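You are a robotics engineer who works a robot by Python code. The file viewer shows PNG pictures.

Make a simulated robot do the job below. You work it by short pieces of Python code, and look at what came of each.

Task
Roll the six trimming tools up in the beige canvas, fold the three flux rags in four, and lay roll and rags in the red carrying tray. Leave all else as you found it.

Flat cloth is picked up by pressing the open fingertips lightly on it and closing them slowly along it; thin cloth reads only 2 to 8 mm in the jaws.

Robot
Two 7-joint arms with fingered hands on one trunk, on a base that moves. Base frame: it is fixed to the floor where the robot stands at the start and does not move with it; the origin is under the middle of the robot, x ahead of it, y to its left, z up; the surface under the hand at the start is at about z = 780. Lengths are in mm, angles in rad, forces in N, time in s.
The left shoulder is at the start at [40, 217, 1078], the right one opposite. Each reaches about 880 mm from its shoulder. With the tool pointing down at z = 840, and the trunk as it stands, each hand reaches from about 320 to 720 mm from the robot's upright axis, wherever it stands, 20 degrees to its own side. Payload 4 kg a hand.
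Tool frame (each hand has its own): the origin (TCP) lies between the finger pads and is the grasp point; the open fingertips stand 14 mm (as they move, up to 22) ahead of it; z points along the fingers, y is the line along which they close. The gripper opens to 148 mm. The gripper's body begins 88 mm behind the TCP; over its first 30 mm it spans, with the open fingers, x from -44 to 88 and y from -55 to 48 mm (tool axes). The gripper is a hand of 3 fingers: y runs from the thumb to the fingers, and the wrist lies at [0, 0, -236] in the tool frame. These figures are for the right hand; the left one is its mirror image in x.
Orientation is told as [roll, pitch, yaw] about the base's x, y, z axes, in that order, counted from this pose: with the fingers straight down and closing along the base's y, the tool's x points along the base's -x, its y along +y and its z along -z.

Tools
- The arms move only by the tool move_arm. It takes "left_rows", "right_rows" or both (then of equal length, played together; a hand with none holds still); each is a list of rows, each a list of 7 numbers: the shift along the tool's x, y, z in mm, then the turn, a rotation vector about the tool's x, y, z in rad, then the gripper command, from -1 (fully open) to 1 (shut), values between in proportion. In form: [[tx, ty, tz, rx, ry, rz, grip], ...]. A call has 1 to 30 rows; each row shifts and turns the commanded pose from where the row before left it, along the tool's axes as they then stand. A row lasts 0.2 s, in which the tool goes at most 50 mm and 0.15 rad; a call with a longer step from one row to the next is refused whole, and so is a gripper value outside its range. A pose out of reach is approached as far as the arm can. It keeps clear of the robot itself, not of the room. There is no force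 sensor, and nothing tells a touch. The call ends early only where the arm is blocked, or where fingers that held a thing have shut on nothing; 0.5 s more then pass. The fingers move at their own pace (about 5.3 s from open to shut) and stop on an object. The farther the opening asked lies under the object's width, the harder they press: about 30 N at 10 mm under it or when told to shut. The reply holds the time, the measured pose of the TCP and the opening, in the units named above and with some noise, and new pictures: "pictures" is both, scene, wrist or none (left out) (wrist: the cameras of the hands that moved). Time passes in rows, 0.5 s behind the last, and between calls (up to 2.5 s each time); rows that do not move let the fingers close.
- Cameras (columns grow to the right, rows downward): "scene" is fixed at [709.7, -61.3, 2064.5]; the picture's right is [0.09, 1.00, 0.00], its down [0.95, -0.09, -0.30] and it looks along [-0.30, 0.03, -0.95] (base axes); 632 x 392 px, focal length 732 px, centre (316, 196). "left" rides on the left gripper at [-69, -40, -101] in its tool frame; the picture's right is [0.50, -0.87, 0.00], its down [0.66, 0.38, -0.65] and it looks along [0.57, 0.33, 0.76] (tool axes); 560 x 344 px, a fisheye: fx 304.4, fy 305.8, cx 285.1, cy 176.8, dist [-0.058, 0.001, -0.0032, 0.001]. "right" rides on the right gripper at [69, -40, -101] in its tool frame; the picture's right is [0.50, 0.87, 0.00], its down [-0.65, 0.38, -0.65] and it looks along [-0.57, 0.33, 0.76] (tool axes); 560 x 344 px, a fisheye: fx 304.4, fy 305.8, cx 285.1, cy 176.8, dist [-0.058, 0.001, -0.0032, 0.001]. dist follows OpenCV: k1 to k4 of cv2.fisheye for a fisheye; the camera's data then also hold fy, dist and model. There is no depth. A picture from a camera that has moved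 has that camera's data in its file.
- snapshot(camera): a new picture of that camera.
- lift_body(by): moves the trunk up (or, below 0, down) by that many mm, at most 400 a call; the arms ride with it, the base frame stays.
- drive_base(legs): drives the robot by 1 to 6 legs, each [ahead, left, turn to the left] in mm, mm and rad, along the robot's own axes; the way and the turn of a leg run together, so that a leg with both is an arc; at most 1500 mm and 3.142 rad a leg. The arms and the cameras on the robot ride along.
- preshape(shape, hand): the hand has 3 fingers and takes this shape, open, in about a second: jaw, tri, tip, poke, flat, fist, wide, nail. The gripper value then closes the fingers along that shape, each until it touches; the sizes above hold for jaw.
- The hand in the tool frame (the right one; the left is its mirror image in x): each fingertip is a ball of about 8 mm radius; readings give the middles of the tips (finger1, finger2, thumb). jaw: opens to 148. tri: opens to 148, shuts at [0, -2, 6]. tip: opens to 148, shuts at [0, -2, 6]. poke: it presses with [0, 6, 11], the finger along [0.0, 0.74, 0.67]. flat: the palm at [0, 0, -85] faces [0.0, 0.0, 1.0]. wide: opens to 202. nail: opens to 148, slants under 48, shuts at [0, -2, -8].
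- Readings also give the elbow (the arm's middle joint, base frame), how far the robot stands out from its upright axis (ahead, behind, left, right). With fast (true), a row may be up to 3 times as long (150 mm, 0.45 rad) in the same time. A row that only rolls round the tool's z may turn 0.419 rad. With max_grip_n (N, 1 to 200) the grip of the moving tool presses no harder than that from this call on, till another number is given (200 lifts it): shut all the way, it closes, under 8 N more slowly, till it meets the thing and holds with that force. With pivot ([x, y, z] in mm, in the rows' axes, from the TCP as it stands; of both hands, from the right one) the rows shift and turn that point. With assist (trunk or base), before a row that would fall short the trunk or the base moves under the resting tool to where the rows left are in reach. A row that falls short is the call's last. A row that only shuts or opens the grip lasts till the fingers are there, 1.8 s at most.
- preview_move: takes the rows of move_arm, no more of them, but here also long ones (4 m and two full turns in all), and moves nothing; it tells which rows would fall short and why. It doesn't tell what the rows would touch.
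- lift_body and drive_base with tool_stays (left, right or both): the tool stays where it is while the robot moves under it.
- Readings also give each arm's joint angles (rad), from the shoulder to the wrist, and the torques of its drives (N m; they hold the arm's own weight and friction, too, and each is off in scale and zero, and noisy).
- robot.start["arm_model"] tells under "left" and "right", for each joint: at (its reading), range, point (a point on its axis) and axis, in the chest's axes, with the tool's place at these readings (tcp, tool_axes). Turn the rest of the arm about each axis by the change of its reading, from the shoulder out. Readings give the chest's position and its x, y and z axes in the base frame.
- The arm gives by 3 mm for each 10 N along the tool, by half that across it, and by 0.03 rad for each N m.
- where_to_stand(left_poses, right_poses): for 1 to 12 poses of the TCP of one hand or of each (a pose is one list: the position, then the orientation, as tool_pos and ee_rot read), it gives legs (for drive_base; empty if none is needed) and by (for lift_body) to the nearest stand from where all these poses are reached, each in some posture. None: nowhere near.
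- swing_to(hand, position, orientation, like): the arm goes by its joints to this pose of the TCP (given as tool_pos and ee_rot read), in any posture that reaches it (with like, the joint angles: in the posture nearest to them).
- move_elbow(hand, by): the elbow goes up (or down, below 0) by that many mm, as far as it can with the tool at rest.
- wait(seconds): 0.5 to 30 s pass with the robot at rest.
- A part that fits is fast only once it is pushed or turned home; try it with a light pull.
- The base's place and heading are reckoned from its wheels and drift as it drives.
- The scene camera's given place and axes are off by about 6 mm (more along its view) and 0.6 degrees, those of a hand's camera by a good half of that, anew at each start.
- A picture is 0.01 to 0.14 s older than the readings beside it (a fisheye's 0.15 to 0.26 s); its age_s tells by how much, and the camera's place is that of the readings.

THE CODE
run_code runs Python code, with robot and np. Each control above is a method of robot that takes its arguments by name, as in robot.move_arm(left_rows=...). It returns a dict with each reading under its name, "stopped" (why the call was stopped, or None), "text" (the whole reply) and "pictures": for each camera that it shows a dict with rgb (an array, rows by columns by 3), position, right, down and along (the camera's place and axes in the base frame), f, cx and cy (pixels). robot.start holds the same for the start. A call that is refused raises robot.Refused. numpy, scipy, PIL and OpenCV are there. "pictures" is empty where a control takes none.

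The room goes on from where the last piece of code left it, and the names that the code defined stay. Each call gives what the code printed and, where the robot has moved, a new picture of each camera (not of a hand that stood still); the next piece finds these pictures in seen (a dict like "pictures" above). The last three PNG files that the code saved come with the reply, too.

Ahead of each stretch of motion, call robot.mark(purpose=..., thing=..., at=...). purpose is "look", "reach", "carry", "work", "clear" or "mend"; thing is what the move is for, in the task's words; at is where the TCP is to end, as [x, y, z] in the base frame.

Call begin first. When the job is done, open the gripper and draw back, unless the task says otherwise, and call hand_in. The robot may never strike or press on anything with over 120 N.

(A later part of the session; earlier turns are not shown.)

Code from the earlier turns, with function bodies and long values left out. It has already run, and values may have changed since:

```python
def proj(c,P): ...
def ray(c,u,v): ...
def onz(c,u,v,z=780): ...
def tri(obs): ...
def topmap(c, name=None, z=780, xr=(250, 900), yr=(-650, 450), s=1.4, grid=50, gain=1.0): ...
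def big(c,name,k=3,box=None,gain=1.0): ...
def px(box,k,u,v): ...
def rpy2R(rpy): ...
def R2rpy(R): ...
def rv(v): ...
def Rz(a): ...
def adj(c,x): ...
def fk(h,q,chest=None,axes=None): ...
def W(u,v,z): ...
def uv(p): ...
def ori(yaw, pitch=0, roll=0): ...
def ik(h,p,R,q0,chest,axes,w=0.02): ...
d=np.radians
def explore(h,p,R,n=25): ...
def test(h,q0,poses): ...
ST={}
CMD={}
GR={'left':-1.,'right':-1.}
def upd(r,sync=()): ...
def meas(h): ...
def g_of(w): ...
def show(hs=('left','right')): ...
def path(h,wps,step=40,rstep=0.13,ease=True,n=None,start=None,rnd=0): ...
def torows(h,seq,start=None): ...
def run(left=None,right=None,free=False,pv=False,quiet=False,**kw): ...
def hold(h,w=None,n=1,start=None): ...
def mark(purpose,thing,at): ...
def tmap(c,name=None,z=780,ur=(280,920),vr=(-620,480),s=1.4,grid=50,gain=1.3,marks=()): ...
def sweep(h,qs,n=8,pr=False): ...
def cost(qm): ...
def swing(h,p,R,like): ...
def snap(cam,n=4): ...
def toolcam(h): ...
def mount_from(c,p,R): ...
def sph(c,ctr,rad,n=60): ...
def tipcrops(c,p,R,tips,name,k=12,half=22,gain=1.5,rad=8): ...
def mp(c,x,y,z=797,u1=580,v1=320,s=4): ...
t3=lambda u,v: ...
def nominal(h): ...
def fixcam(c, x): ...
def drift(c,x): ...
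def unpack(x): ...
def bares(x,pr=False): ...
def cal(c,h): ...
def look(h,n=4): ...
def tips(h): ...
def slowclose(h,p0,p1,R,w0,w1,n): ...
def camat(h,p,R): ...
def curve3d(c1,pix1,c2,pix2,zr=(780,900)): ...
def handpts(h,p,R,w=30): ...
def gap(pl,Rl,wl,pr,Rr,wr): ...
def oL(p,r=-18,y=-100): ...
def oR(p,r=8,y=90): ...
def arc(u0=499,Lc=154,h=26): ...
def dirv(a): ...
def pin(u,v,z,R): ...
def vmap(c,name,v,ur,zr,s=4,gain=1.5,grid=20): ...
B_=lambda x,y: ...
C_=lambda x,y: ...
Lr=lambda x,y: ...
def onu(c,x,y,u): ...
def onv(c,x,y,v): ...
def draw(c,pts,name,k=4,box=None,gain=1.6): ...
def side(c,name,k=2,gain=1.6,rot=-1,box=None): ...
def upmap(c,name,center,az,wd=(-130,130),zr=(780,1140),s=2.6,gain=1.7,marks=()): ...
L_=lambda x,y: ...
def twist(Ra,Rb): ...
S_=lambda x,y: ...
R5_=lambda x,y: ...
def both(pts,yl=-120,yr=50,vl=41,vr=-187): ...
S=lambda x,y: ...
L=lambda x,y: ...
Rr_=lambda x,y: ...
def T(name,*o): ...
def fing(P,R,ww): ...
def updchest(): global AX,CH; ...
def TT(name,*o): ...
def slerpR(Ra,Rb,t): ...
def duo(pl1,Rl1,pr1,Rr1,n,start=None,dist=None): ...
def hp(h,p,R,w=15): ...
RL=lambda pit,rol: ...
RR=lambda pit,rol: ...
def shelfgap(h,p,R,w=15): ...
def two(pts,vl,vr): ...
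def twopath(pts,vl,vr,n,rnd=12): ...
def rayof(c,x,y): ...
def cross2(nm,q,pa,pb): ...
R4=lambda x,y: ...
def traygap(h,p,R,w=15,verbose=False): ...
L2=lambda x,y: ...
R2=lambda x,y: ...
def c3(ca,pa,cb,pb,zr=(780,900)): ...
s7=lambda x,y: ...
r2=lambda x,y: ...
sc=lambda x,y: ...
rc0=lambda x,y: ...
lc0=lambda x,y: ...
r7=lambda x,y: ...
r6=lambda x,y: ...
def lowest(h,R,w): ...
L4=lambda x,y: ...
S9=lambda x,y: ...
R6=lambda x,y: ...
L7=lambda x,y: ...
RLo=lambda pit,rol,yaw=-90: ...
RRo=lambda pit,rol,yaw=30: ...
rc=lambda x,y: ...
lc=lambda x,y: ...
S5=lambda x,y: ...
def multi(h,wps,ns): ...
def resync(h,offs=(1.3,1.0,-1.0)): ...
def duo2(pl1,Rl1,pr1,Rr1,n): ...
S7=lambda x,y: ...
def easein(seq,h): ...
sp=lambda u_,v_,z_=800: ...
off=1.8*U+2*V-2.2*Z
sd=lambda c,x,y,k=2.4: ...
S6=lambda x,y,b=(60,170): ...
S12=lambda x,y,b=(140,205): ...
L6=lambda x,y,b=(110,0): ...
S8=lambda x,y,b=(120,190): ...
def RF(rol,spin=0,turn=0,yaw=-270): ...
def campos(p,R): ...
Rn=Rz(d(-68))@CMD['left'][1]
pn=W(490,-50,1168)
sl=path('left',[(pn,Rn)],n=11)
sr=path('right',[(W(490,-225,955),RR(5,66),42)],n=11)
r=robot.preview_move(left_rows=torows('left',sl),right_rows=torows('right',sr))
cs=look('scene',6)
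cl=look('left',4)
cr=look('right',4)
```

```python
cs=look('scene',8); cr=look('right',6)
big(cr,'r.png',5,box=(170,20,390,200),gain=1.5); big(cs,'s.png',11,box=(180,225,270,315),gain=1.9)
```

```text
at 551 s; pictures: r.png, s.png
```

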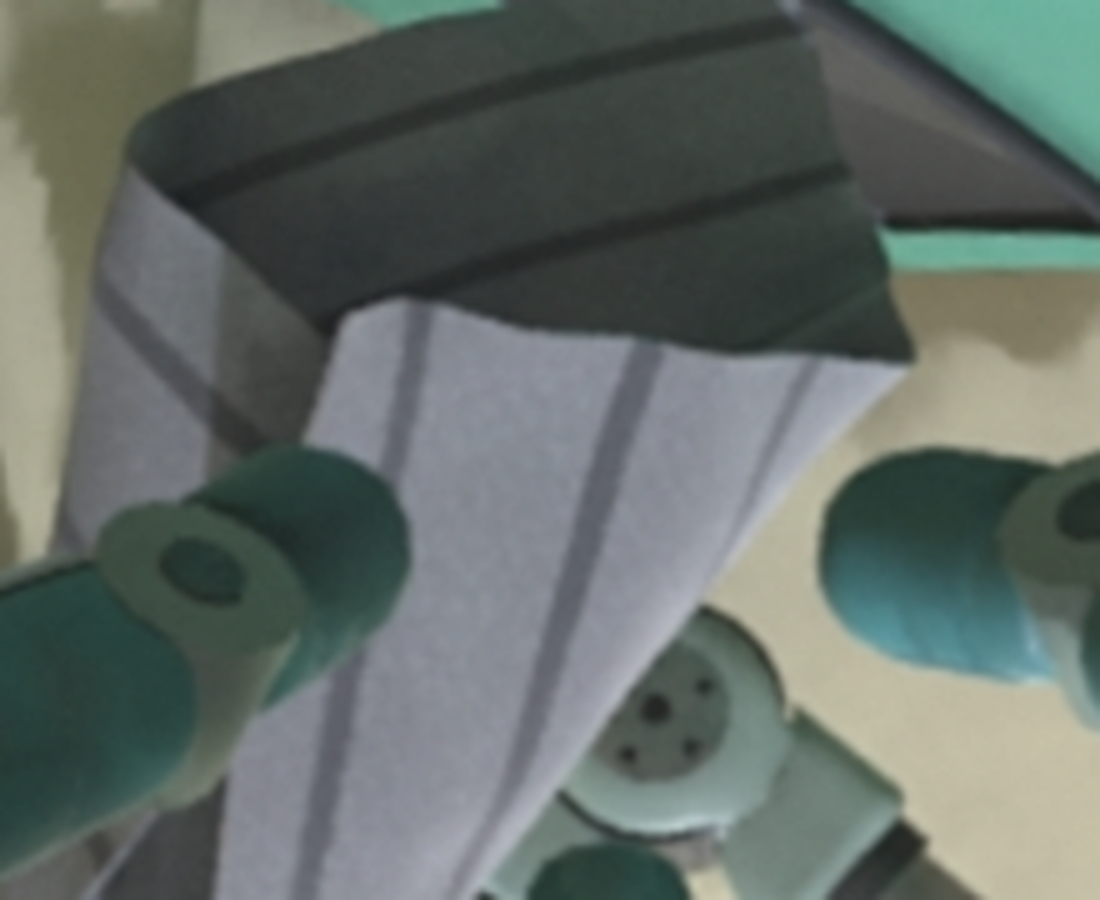

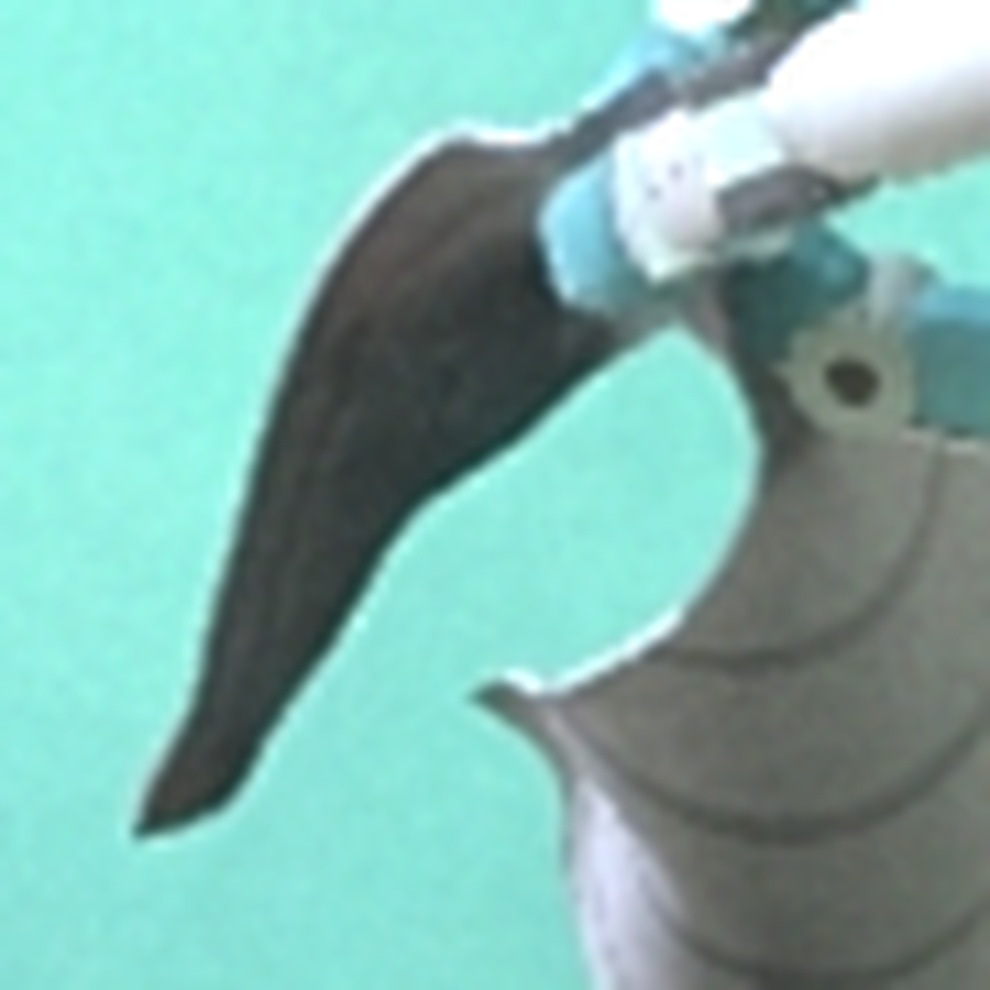

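```python
def PX(c,k,b): return lambda x,y:(c,b[0]+x/k-0.5,b[1]+y/k-0.5)
a_=PX(cr,5,(170,20)); b_=PX(cs,11,(180,225))
C=TT('tip',a_(345,320),b_(135,835))
TT('bot stripe1',a_(422,302),b_(228,803))
TT('bot mid',a_(530,332),b_(275,725))
TT('bot stripe2',a_(650,345),b_(335,640))
TT('bot stripe3',a_(810,357),b_(420,510))
TT('hem',a_(303,440),b_(160,770))
TT('hem',a_(303,440),b_(190,715))
TT('hem2',a_(228,790),b_(240,510))
TT('A',a_(335,335),b_(472,695))
```

```text
tip [ 528.9 -139.2  934.7] [1.3 1.3]
bot stripe1 [ 521.3 -127.9  927.2] [0.4 0.4]
bot mid [ 507.  -123.5  923.1] [1.5 1.5]
bot stripe2 [ 491.1 -117.9  915.3] [3.1 3.1]
bot stripe3 [ 467.4 -110.2  902.8] [4.3 4.3]
hem [ 524.3 -133.6  952.6] [3.1 3.1]
hem [ 520.5 -130.1  953.7] [7. 7.]
hem2 [ 504.3 -116.1 1010.6] [8.7 8.7]
A [518.1 -93.2 940. ] [12.8 12.8]
at 551 s; pictures: none, as the robot has not moved
```

```python
Rq=Rz(d(33))@RR(0,72); Pb=W(516,-127,943)
pq=Pb-6*Rq[:,2]-off; pre=pq-42*Rq[:,2]
print(uv(Rq[:,2]).round(2)); fing(pq+off,Rq,44)
test('right',ST['right_joint angles'],[('pre',pre,Rq),('pq',pq,Rq),('up',W(490,-130,1060),RR(0,40)),('top',W(470,-110,1165),RR(10,10))])
s=path('right',[(pre,Rq,44)],n=7)
r=robot.preview_move(right_rows=torows('right',s+path('right',[(pq,Rq)],n=3,start=s[-1]))); print(r['text'][:200])
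print([ (traygap('right',a[0],a[1],44),shelfgap('right',a[0],a[1],44)) for a in s[::2]])
```

```text
[-0.52  0.8  -0.31]
   f1 [ 508. -142.  918.]
   f2 [ 499. -128.  968.]
   th [ 541. -111.  943.]
pre                    [ 1.43  0.16 -1.33  0.66 -1.26  2.06 -0.7 ] err 0.2 0.001 elbow [ 400. -457. 1035.] wrist [ 661. -355. 1033.]
pq                     [ 1.37  0.17 -1.28  0.83 -1.23  1.87 -0.53] err 0.0 0.0 elbow [ 397. -461. 1015.] wrist [ 639. -322. 1020.]
up                     [ 1.65  0.31 -1.14  1.57 -1.78  1.6   0.83] err 0.0 0.0 elbow [ 392. -513. 1118.] wrist [ 490. -281. 1241.]
top                    [ 2.18 -0.01 -1.45  1.16 -1.84  2.06  0.59] err 0.0 0.0 elbow [ 334. -393. 1292.] wrist [ 429. -150. 1394.]
every row is in reach
right fingertips at the last pose, as now bent (base frame): [[479.0, -221.0, 919.0], [473.0, -207.0, 967.0], [515.0, -197.0, 943.0]]
[((88, 916), 114), ((88, 913), 81), ((81, 910), 75), ((80, 908), 80)]
at 551 s; pictures: scene
```

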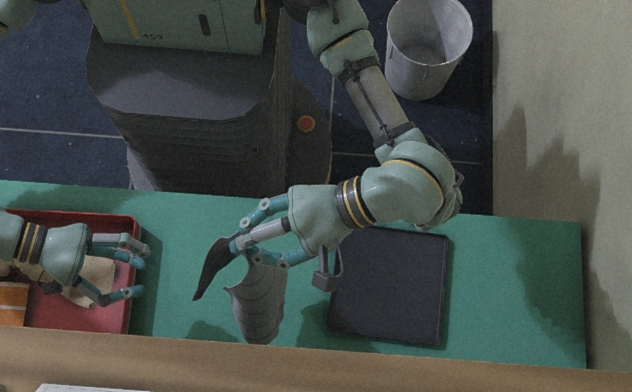

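```python
Rq=Rz(d(30))@RR(0,70); pq=Pb-6*Rq[:,2]-off; pre=pq-38*Rq[:,2]
s=path('right',[(pre,Rq,44)],n=7)
mark('reach','grey flux rag',pq)
run(right=s)
cs=look('scene',6); cr=look('right',4)
P=pq+off; pts=[('TCP',P+6*Rq[:,2])]+[(n_,P+Rq@(np.array(t)*30+[0,0,6])) for n_,t in [('f1',[0.866,0.5,0]),('f2',[-0.866,0.5,0]),('th',[0,-1,0])]]
draw(cr,pts+[('C',C)],'r.png',k=4,box=(160,10,420,240),gain=1.6); draw(cs,pts+[('C',C)],'s.png',k=9,box=(150,225,270,335),gain=1.8)
```

```text
right uvz [ 536.8 -162.5  958.1] meas-cmd [ 2.   2.3 -2.1] drot [-0.002  0.002 -0.001] w 44.8 q [ 1.43  0.24 -1.34  0.88 -1.17  1.83 -0.49] elbow [ 398. -490. 1032.]
t 554.1 stopped None chest [   5. -212. 1076.]
at 554 s; pictures: scene, right, r.png, s.png
```

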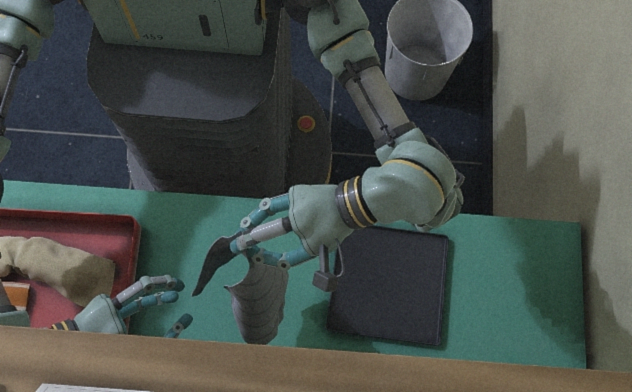

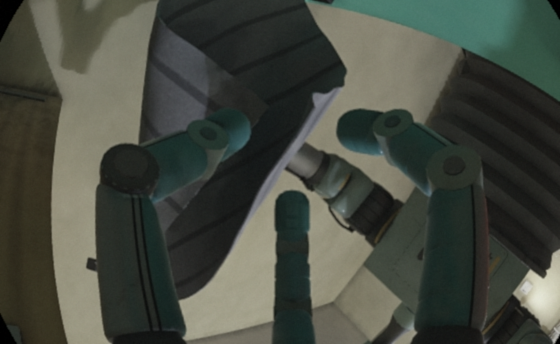

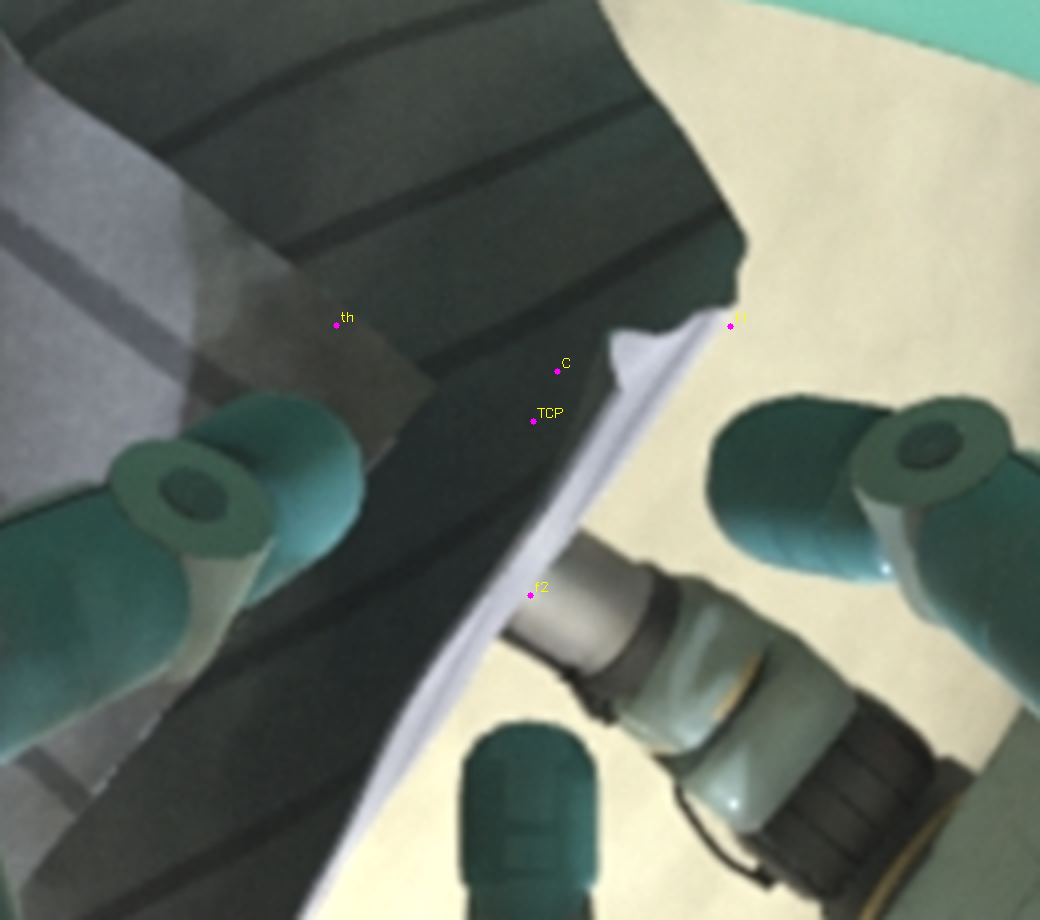

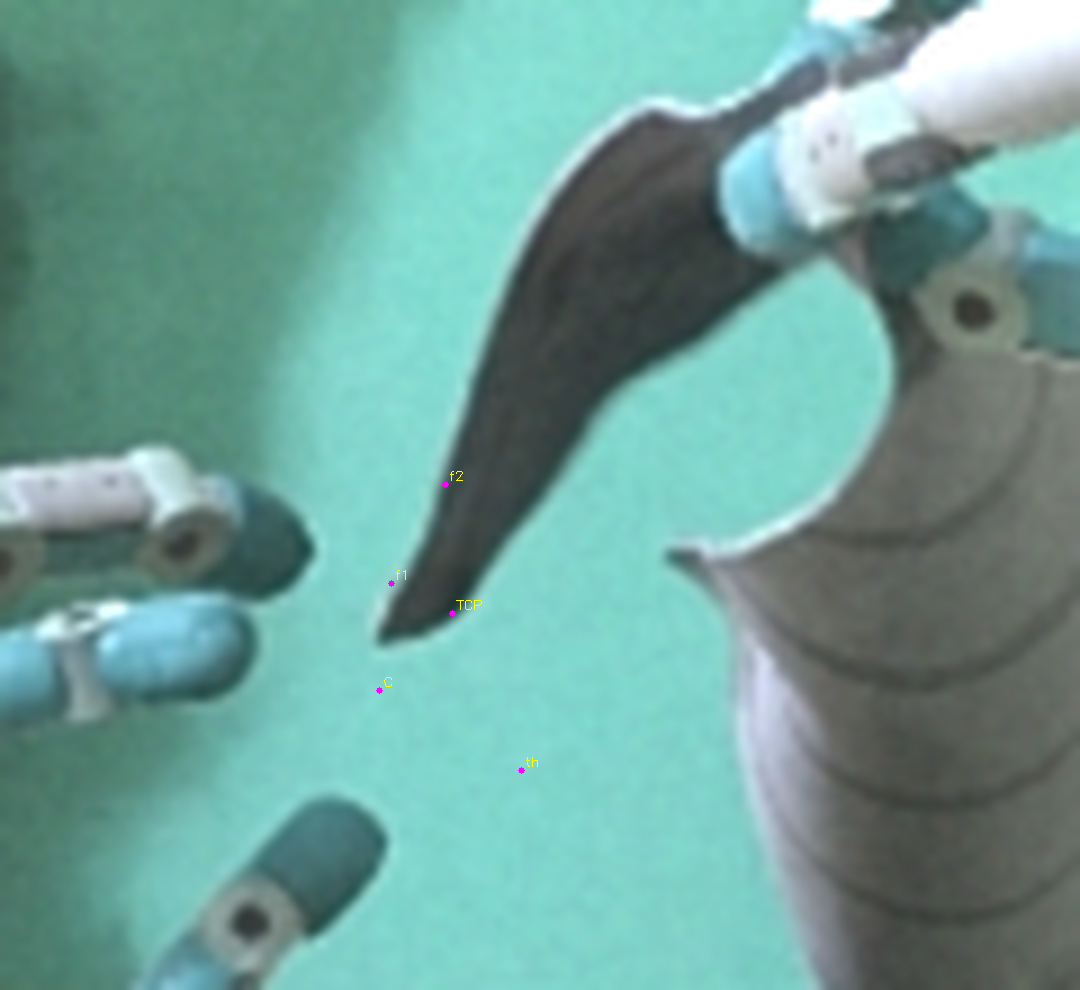

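```python
a_=PX(cr,4,(160,10)); b_=PX(cs,9,(150,225))
C=TT('tip',a_(610,333),b_(378,643))
TT('A',a_(437,382),b_(668,553))
cs=look('scene',6); cr=look('right',4)
draw(cr,[('C',C)],'r.png',k=4,box=(160,10,420,240),gain=1.6); draw(cs,[('C',C)],'s.png',k=9,box=(150,225,270,335),gain=1.8)
```

```text
tip [ 521.3 -139.9  927.9] [2.4 2.4]
A [503.6 -90.8 947.6] [0.1 0.1]
at 554 s; pictures: r.png, s.png
```

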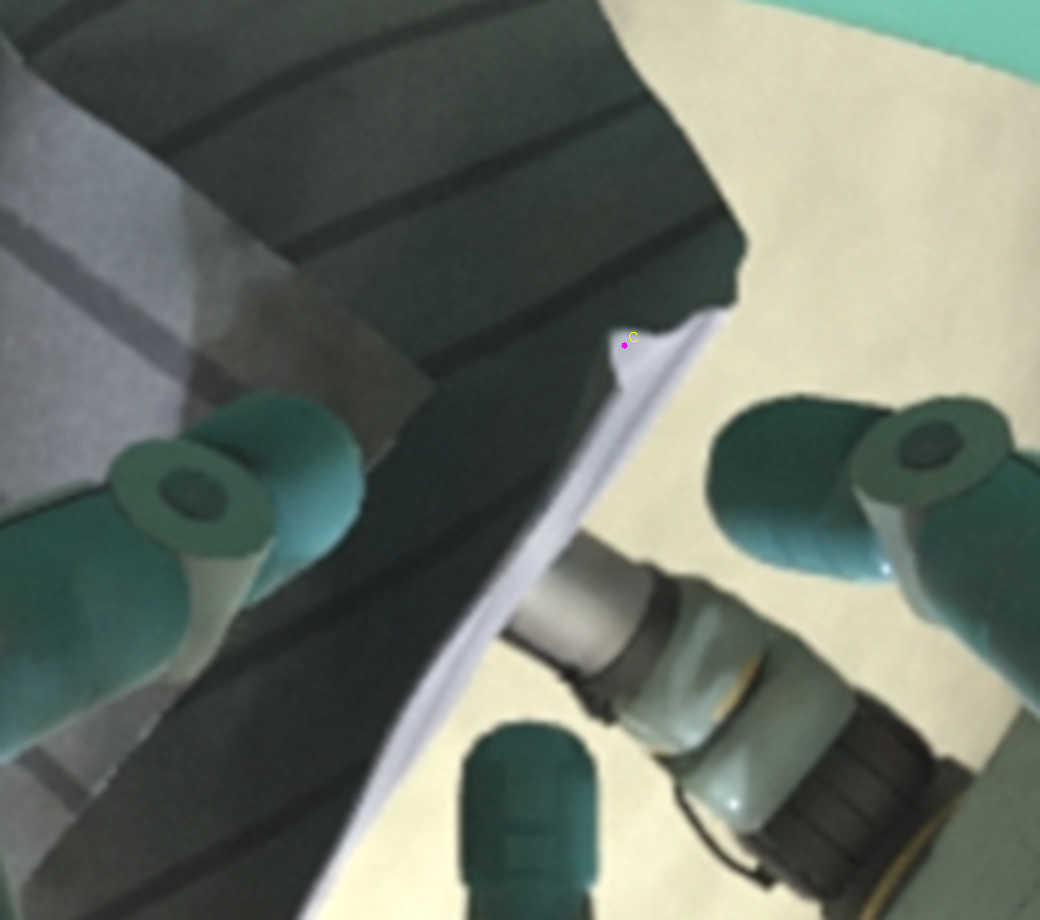

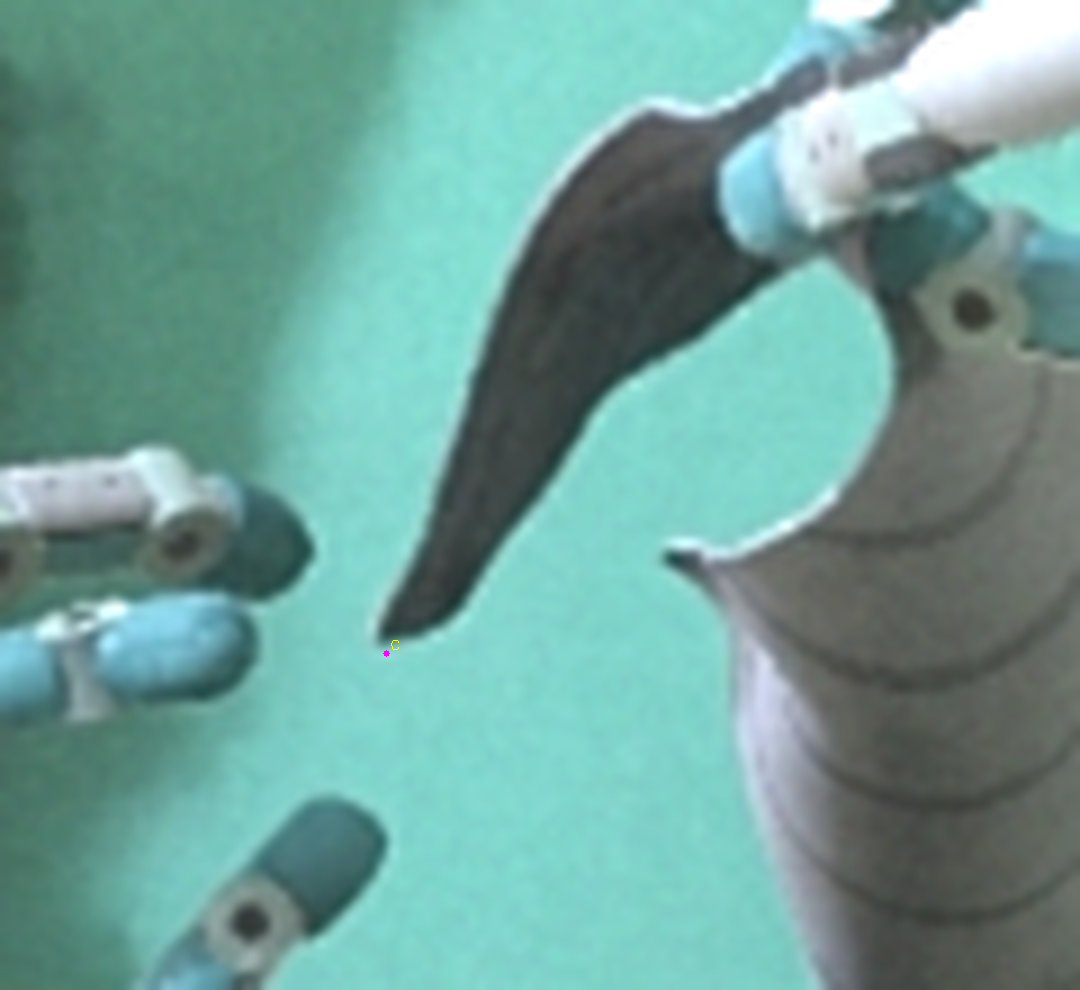

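```python
Pb=W(510,-128,941); pq=Pb-6*Rq[:,2]-off
s=path('right',[(pq,Rq,44)],n=4)
s+=slowclose('right',pq,pq,Rq,44,10,5)+[(pq,Rq,1.0)]
mark('reach','grey flux rag',pq)
run(right=s,max_grip_n=20)
print(ST['right_fingertips'])
cs=look('scene',6); cr=look('right',4)
big(cr,'r.png',4,box=(160,10,420,240),gain=1.8); big(cs,'s.png',9,box=(150,225,270,335),gain=1.8)
```

```text
right uvz [ 512.7 -132.8  943. ] meas-cmd [ 1.7  2.  -2.3] drot [-0.003  0.002 -0.001] w 14.4 q [ 1.37  0.25 -1.31  1.03 -1.15  1.67 -0.35] elbow [ 394. -492. 1013.]
t 558.4 stopped None chest [   5. -212. 1076.]
[[5.5, 4.0, 2.4], [-6.5, 4.1, 1.8], [-0.4, -9.9, 2.2]]
at 560 s; pictures: scene, right, r.png, s.png
```

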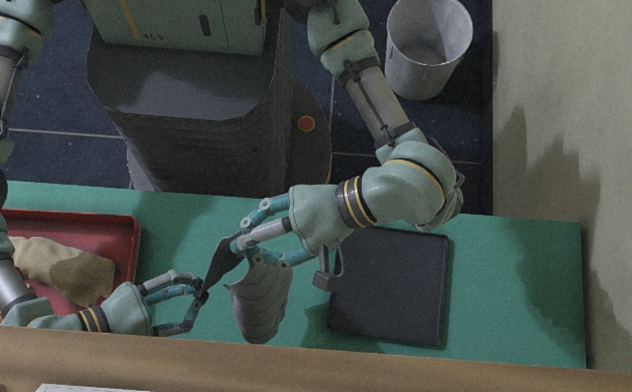

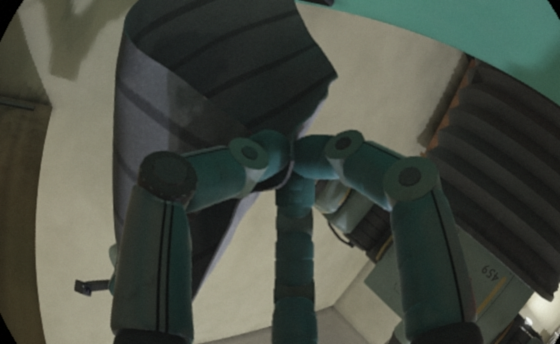

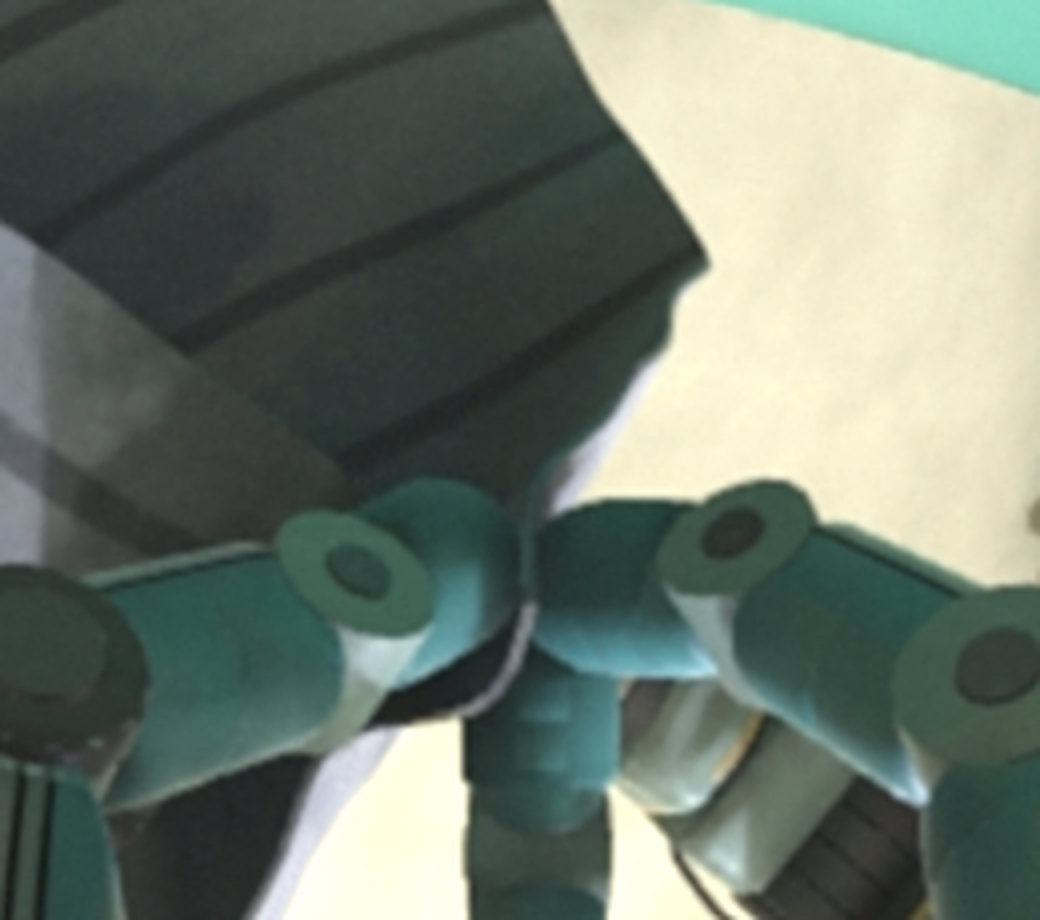

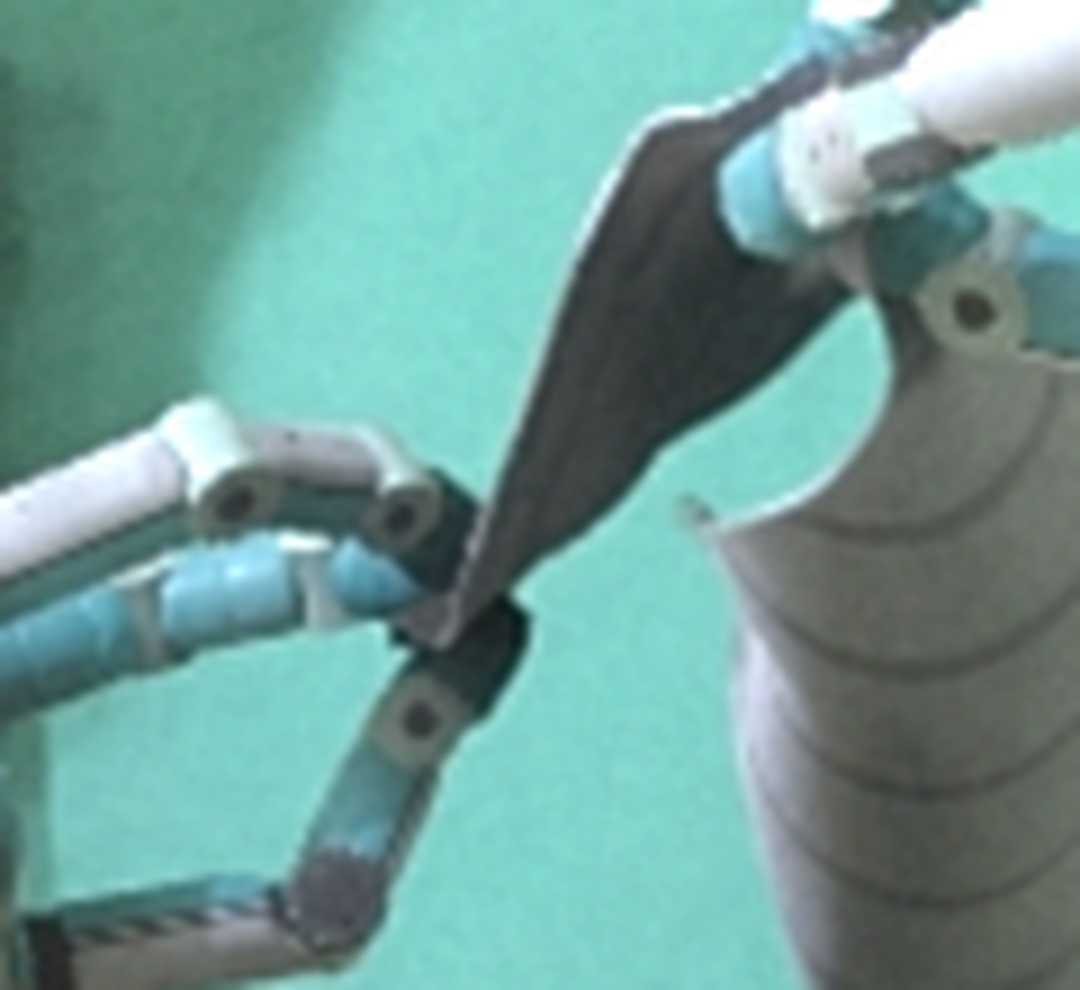

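```python
for rol,turn in [(-70,25),(-60,25),(-75,35)]:
    print(rol,turn)
    ps=[('spread',W(500,35,1120),RF(rol-5,0,turn)),('touch',W(552,35,1050),RF(rol-5,0,turn)),('back',W(470,35,960),RF(rol,-10,turn)),('turn',W(398,35,892),RF(rol,0,turn)),('ret',W(450,35,888),RF(rol,15,turn*.8)),('ret2',W(508,35,853),RF(rol,35,turn*.6)),('end',W(541,35,828),RF(rol+5,50,turn*.5))]
    test('left',ST['left_joint angles'],ps)
    print([round(uv(p)[2]+lowest('left',R,14)) for n,p,R in ps])
```

```text
-70 25
spread                 [ 0.91  0.85 -0.04  1.83  2.39 -1.68 -1.42] err 0.0 0.0 elbow [249. 279. 952.] wrist [ 404.  241. 1181.]
touch                  [ 0.82  0.73 -0.03  1.67  2.31 -1.71 -1.62] err 0.0 0.0 elbow [260. 248. 912.] wrist [ 456.  241. 1111.]
back                   [ 0.41  0.8   0.14  1.98  2.28 -1.64 -1.48] err 0.0 0.0 elbow [168. 270. 857.] wrist [ 376.  236. 1041.]
turn                   [ 0.06  0.67  0.39  2.15  2.29 -1.72 -1.72] err 0.0 0.0 elbow [ 85. 241. 799.] wrist [304. 236. 973.]
ret                    [ 0.28  0.62  0.26  1.92  2.35 -1.89 -2.02] err 0.0 0.0 elbow [149. 224. 804.] wrist [374. 243. 969.]
ret2                   [ 0.47  0.5   0.21  1.58  2.37 -2.12 -2.47] err 0.0 0.0 elbow [209. 186. 807.] wrist [451. 249. 934.]
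end                    [ 0.59  0.44  0.18  1.39  2.31 -2.28 -2.75] err 0.0 0.0 elbow [247. 167. 822.] wrist [495. 244. 928.]
[1061, 991, 906, 844, 848, 811, 794]
-60 25
spread                 [ 1.09  0.93 -0.25  1.79  2.44 -1.77 -1.35] err 0.0 0.0 elbow [253. 293. 998.] wrist [ 410.  229. 1220.]
touch                  [ 0.96  0.81 -0.22  1.66  2.32 -1.76 -1.54] err 0.0 0.0 elbow [266. 267. 954.] wrist [ 462.  229. 1150.]
back                   [ 0.55  0.94 -0.06  2.    2.26 -1.63 -1.39] err 0.0 0.0 elbow [178. 299. 906.] wrist [ 384.  220. 1078.]
turn                   [ 0.12  0.83  0.26  2.2   2.22 -1.68 -1.61] err 0.0 0.0 elbow [ 98. 281. 841.] wrist [ 312.  220. 1010.]
ret                    [ 0.35  0.75  0.12  1.97  2.29 -1.86 -1.92] err 0.0 0.0 elbow [159. 257. 838.] wrist [ 380.  227. 1006.]
ret2                   [ 0.52  0.6   0.06  1.65  2.3  -2.08 -2.4 ] err 0.0 0.0 elbow [214. 213. 830.] wrist [455. 232. 971.]
end                    [ 0.63  0.52  0.03  1.47  2.25 -2.23 -2.69] err 0.0 0.0 elbow [251. 188. 840.] wrist [499. 224. 963.]
[1083, 1013, 928, 866, 857, 821, 804]
-75 35
spread                 [ 0.79  0.71  0.18  2.01  2.17 -1.72 -1.22] err 0.0 0.0 elbow [256. 247. 905.] wrist [ 367.  225. 1161.]
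touch                  [ 0.7   0.56  0.2   1.86  2.08 -1.75 -1.46] err 0.0 0.0 elbow [260. 205. 862.] wrist [ 419.  225. 1091.]
back                   [ 0.33  0.59  0.35  2.12  2.11 -1.73 -1.32] err 0.0 0.0 elbow [164. 216. 804.] wrist [ 339.  222. 1021.]
turn                   [ 0.03  0.44  0.56  2.26  2.19 -1.81 -1.61] err 0.0 0.0 elbow [ 76. 176. 754.] wrist [267. 222. 953.]
ret                    [ 0.23  0.44  0.44  2.01  2.26 -1.96 -1.93] err 0.0 0.0 elbow [142. 171. 767.] wrist [343. 236. 949.]
ret2                   [ 0.42  0.36  0.39  1.65  2.31 -2.19 -2.4 ] err 0.0 0.0 elbow [204. 145. 780.] wrist [426. 248. 914.]
end                    [ 0.55  0.33  0.36  1.45  2.27 -2.35 -2.69] err 0.0 0.0 elbow [242. 134. 801.] wrist [474. 246. 909.]
[1051, 981, 895, 833, 842, 807, 789]
at 560 s; pictures: none, as the robot has not moved
```

```python
pl1=W(500,36,1125); Rl1=RF(-68,0,22); pr1=W(500,-204,1125); Rr1=RR(10,8)
sl,sr=duo(pl1,Rl1,pr1,Rr1,12)
print([round(np.linalg.norm(a[0]+6*a[1][:,2]-b[0]-6*b[1][:,2])) for a,b in zip(sl,sr)])
print([float(gap(a[0],a[1],14,b[0],b[1],14)[0]) for a,b in zip(sl,sr)])
print([shelfgap('left',a[0],a[1]) for a in sl],[shelfgap('right',a[0],a[1]) for a in sr])
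print([uv(a[0]).round(0) for a in sl])
print(np.round(np.abs(np.array(torows('right',sr))).max(0),2))
r=robot.preview_move(left_rows=torows('left',sl),right_rows=torows('right',sr)); print(r['text'][:60])
```

```text
[235, 235, 234, 234, 234, 234, 233, 233, 233, 234, 234, 234]
[178.5, 178.6, 179.1, 179.7, 180.6, 181.2, 181.4, 180.9, 179.9, 178.6, 177.3, 176.3]
[62, 60, 58, 55, 56, 60, 67, 71, 70, 72, 74, 76] [68, 41, 10, -14, -7, 13, 43, 52, 51, 59, 59, 59]
[array([ 490.,  -43., 1172.]), array([ 490.,  -33., 1177.]), array([ 490.,  -20., 1181.]), array([ 490.,   -4., 1182.]), array([ 491.,   13., 1178.]), array([ 493.,   28., 1170.]), array([ 494.,   38., 1159.]), array([ 496.,   44., 1148.]), array([ 498.,   44., 1138.]), array([ 499.,   42., 1132.]), array([ 500.,   39., 1127.]), array([ 500.,   36., 1125.])]
[11.42  3.84 19.52  0.05  0.12  0.04  1.  ]
every row is in reach
left fingertips at the last pose, as n
at 560 s; pictures: scene
```

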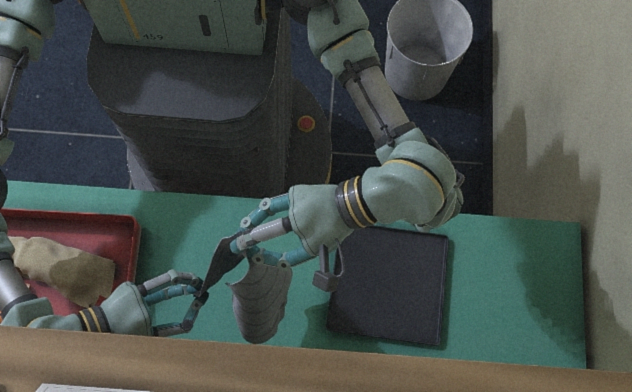

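```python
def duoN(stages,ns,lead='right'):
    save={h:CMD[h] for h in('left','right')}; L_=[];R_=[]
    for (pl,Rl,pr,Rr),n in zip(stages,ns):
        (pl0,Rl0),(pr0,Rr0)=CMD['left'],CMD['right']; a0=pl0-pr0; a1=pl-pr
        for i in range(1,n+1):
            t=i/n; a_=a0*(1-t)+a1*t; a_*=(np.linalg.norm(a0)*(1-t)+np.linalg.norm(a1)*t)/np.linalg.norm(a_)
            if lead=='right': r_=pr0*(1-t)+pr*t; l_=r_+a_
            else: l_=pl0*(1-t)+pl*t; r_=l_-a_
            L_.append((l_,slerpR(Rl0,Rl,t),GR['left'])); R_.append((r_,slerpR(Rr0,Rr,t),GR['right']))
        CMD['left']=(pl,Rl); CMD['right']=(pr,Rr)
    CMD.update(save)
    def sm(S,h):
        Ps=np.array([CMD[h][0]]+[o[0] for o in S]); Q=Ps.copy(); Q[1:-1]=0.25*Ps[:-2]+0.5*Ps[1:-1]+0.25*Ps[2:]
        S=[(q,o[1],o[2]) for q,o in zip(Q[1:],S)]
        S=easein(S,h); e=(S[-2][0]*0.3+S[-1][0]*0.7,slerpR(S[-2][1],S[-1][1],0.7),S[-1][2])
        return S[:-1]+[e,S[-1]]
    return sm(L_,'left'),sm(R_,'right')
def chk(sl,sr,wl=14,wr=14):
    print('dist',[round(np.linalg.norm(a[0]+6*a[1][:,2]-b[0]-6*b[1][:,2])) for a,b in zip(sl,sr)])
    print('gap',min(float(gap(a[0],a[1],wl,b[0],b[1],wr)[0]) for a,b in zip(sl,sr)),'shelf',min(shelfgap('left',a[0],a[1],wl) for a in sl),min(shelfgap('right',a[0],a[1],wr) for a in sr),
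          'tray',min(traygap('left',a[0],a[1],wl)[0] for a in sl),min(traygap('right',a[0],a[1],wr)[0] for a in sr),'low',min(traygap('left',a[0],a[1],wl)[1] for a in sl),min(traygap('right',a[0],a[1],wr)[1] for a in sr))
    for h,s in(('left',sl),('right',sr)):
        a=np.array(torows(h,s)); print(h,len(s),'max step',np.linalg.norm(a[:,:3],axis=1).max().round(1),np.linalg.norm(a[:,3:6],axis=1).max().round(3))
    r=robot.preview_move(left_rows=torows('left',sl[:30]),right_rows=torows('right',sr[:30])); print(r['text'].split('left fingertips')[0][:500])
pl1=W(490,36,1125); pr1=W(490,-206,1125)
sl,sr=duoN([(W(470,-12,1165),slerpR(CMD['left'][1],Rl1,0.4),W(465,-165,985),RR(8,52)),(pl1,Rl1,pr1,Rr1)],[5,7])
chk(sl,sr)
```

```text
dist [234, 234, 233, 232, 231, 231, 231, 231, 232, 232, 233, 234, 235, 236]
gap 173.5 shelf 62 61 tray 386 81 low 1081 904
left 14 max step 13.8 0.124
right 14 max step 21.1 0.144
every row is in reach
at 560 s; pictures: scene
```

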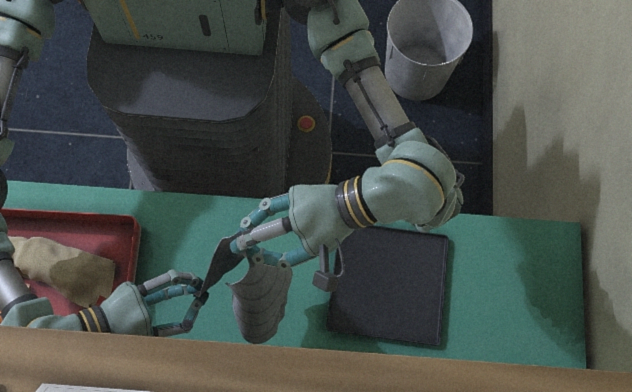

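```python
mark('work','grey flux rag',pr1)
run(left=sl,right=sr)
print(ST['left_fingertips'],ST['right_fingertips'])
```

```text
left uvz [ 491.3   38.7 1123.6] meas-cmd [ 1.3  2.7 -1.4] drot [-0.005  0.    -0.004] w 9.9 q [ 1.04  0.96 -0.21  1.78  2.52 -1.72 -1.43] elbow [242. 298. 995.]
right uvz [ 491.1 -204.2 1122.3] meas-cmd [ 1.1  1.8 -2.7] drot [ 0.001 -0.002  0.007] w 14.2 q [ 2.26  0.23 -1.72  1.44 -1.58  1.79  0.64] elbow [ 321. -486. 1306.]
t 564.0 stopped None chest [   4. -211. 1077.]
[[2.0, 5.3, -0.6], [9.1, -2.8, 3.1], [0.0, -6.8, 2.8]] [[4.3, 4.2, 1.8], [-5.8, 3.7, 2.1], [-0.4, -9.9, 2.2]]
at 564 s; pictures: scene, right, left
```

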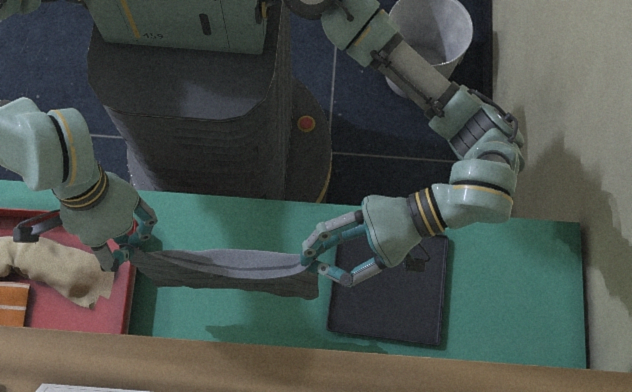

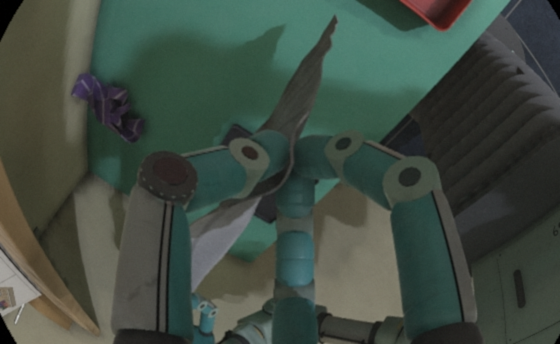

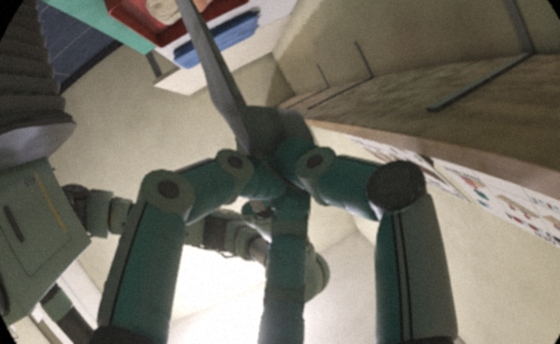

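```python
cs=look('scene',6); cl=look('left',4); cr=look('right',4)
big(cr,'r.png',2,gain=1.6); big(cl,'l.png',2,gain=1.5); big(cs,'s.png',5,box=(100,180,360,350),gain=1.6)
```

```text
at 565 s; pictures: r.png, l.png, s.png
```

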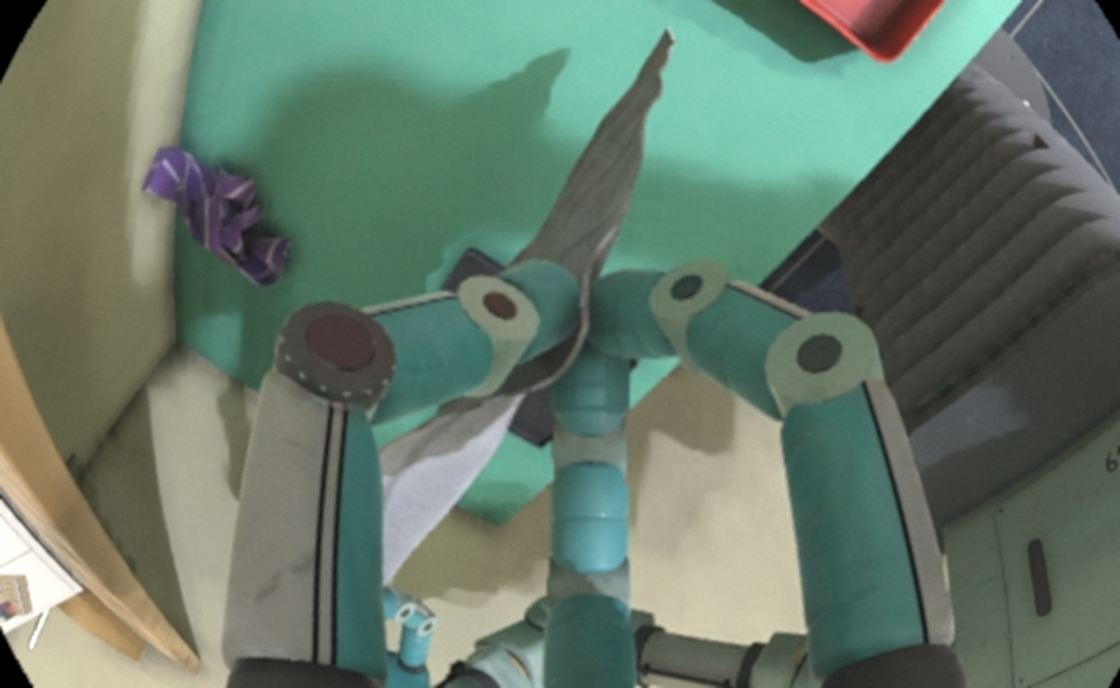

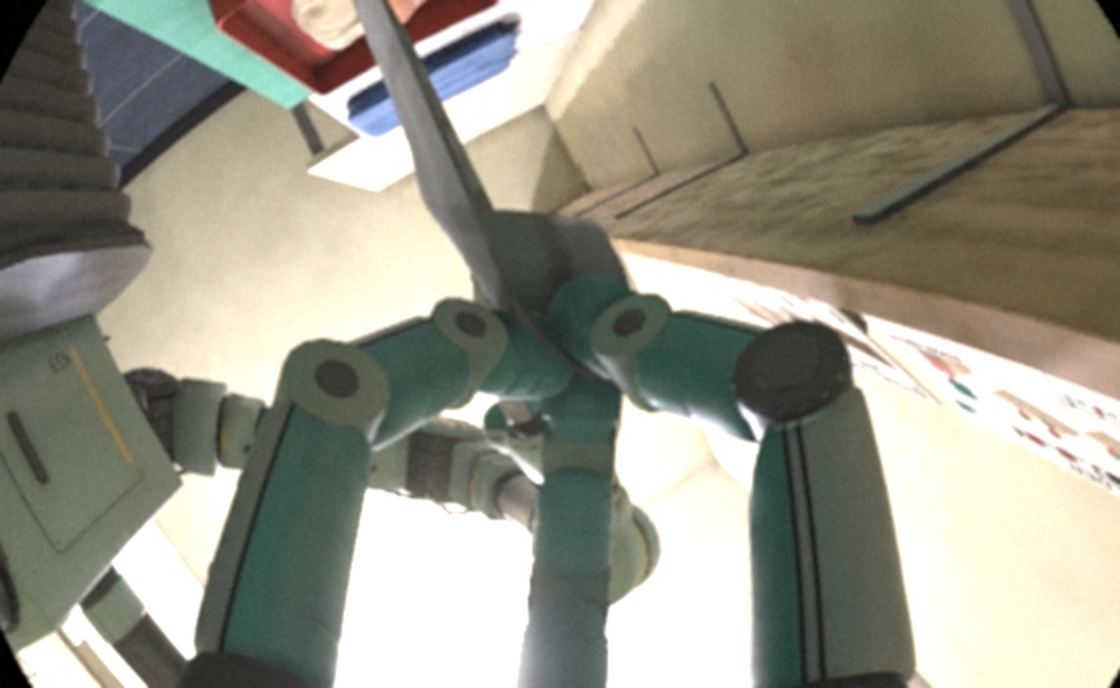

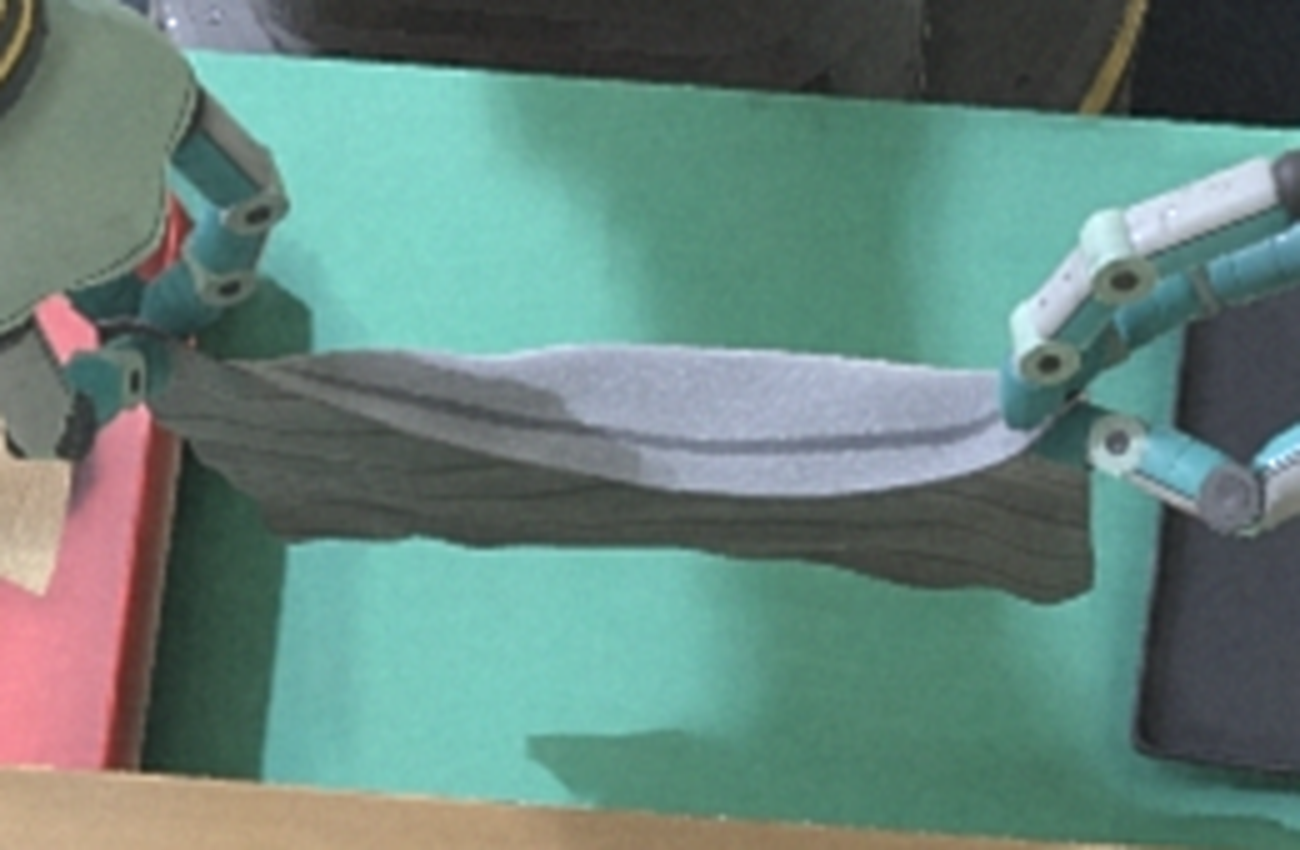

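```python
b_=PX(cs,5,(100,180))
BR=TT('bottom right',rc(668,30),b_(288,545))
for z_ in (865,875): print(z_,[uv(onz(*b_(x,y),z_)).round(0) for x,y in[(288,545),(700,550),(1045,603),(1092,585)]])
print([uv(onz(*b_(x,y),1115)).round(0) for x,y in[(240,362),(500,455),(760,495),(1000,462),(620,345)]])
big(cr,'r.png',5,box=(180,0,380,300),gain=1.6)
print(tips('left').round(0),tips('right').round(0))
```

```text
bottom right [ 501.2 -211.1  864.1] [0.3 0.3]
865 [array([ 501., -211.,  865.]), array([492., -75., 865.]), array([501.,  40., 865.]), array([494.,  55., 865.])]
875 [array([ 503., -209.,  875.]), array([494., -74., 875.]), array([503.,  40., 875.]), array([496.,  55., 875.])]
[array([ 497., -175., 1115.]), array([ 516., -103., 1115.]), array([ 522.,  -33., 1115.]), array([ 508.,   29., 1115.]), array([ 484.,  -75., 1115.])]
[[ 486.   37. 1126.]
 [ 496.   34. 1131.]
 [ 499.   39. 1123.]] [[ 487. -208. 1119.]
 [ 488. -198. 1120.]
 [ 501. -204. 1122.]]
at 565 s; pictures: r.png
```

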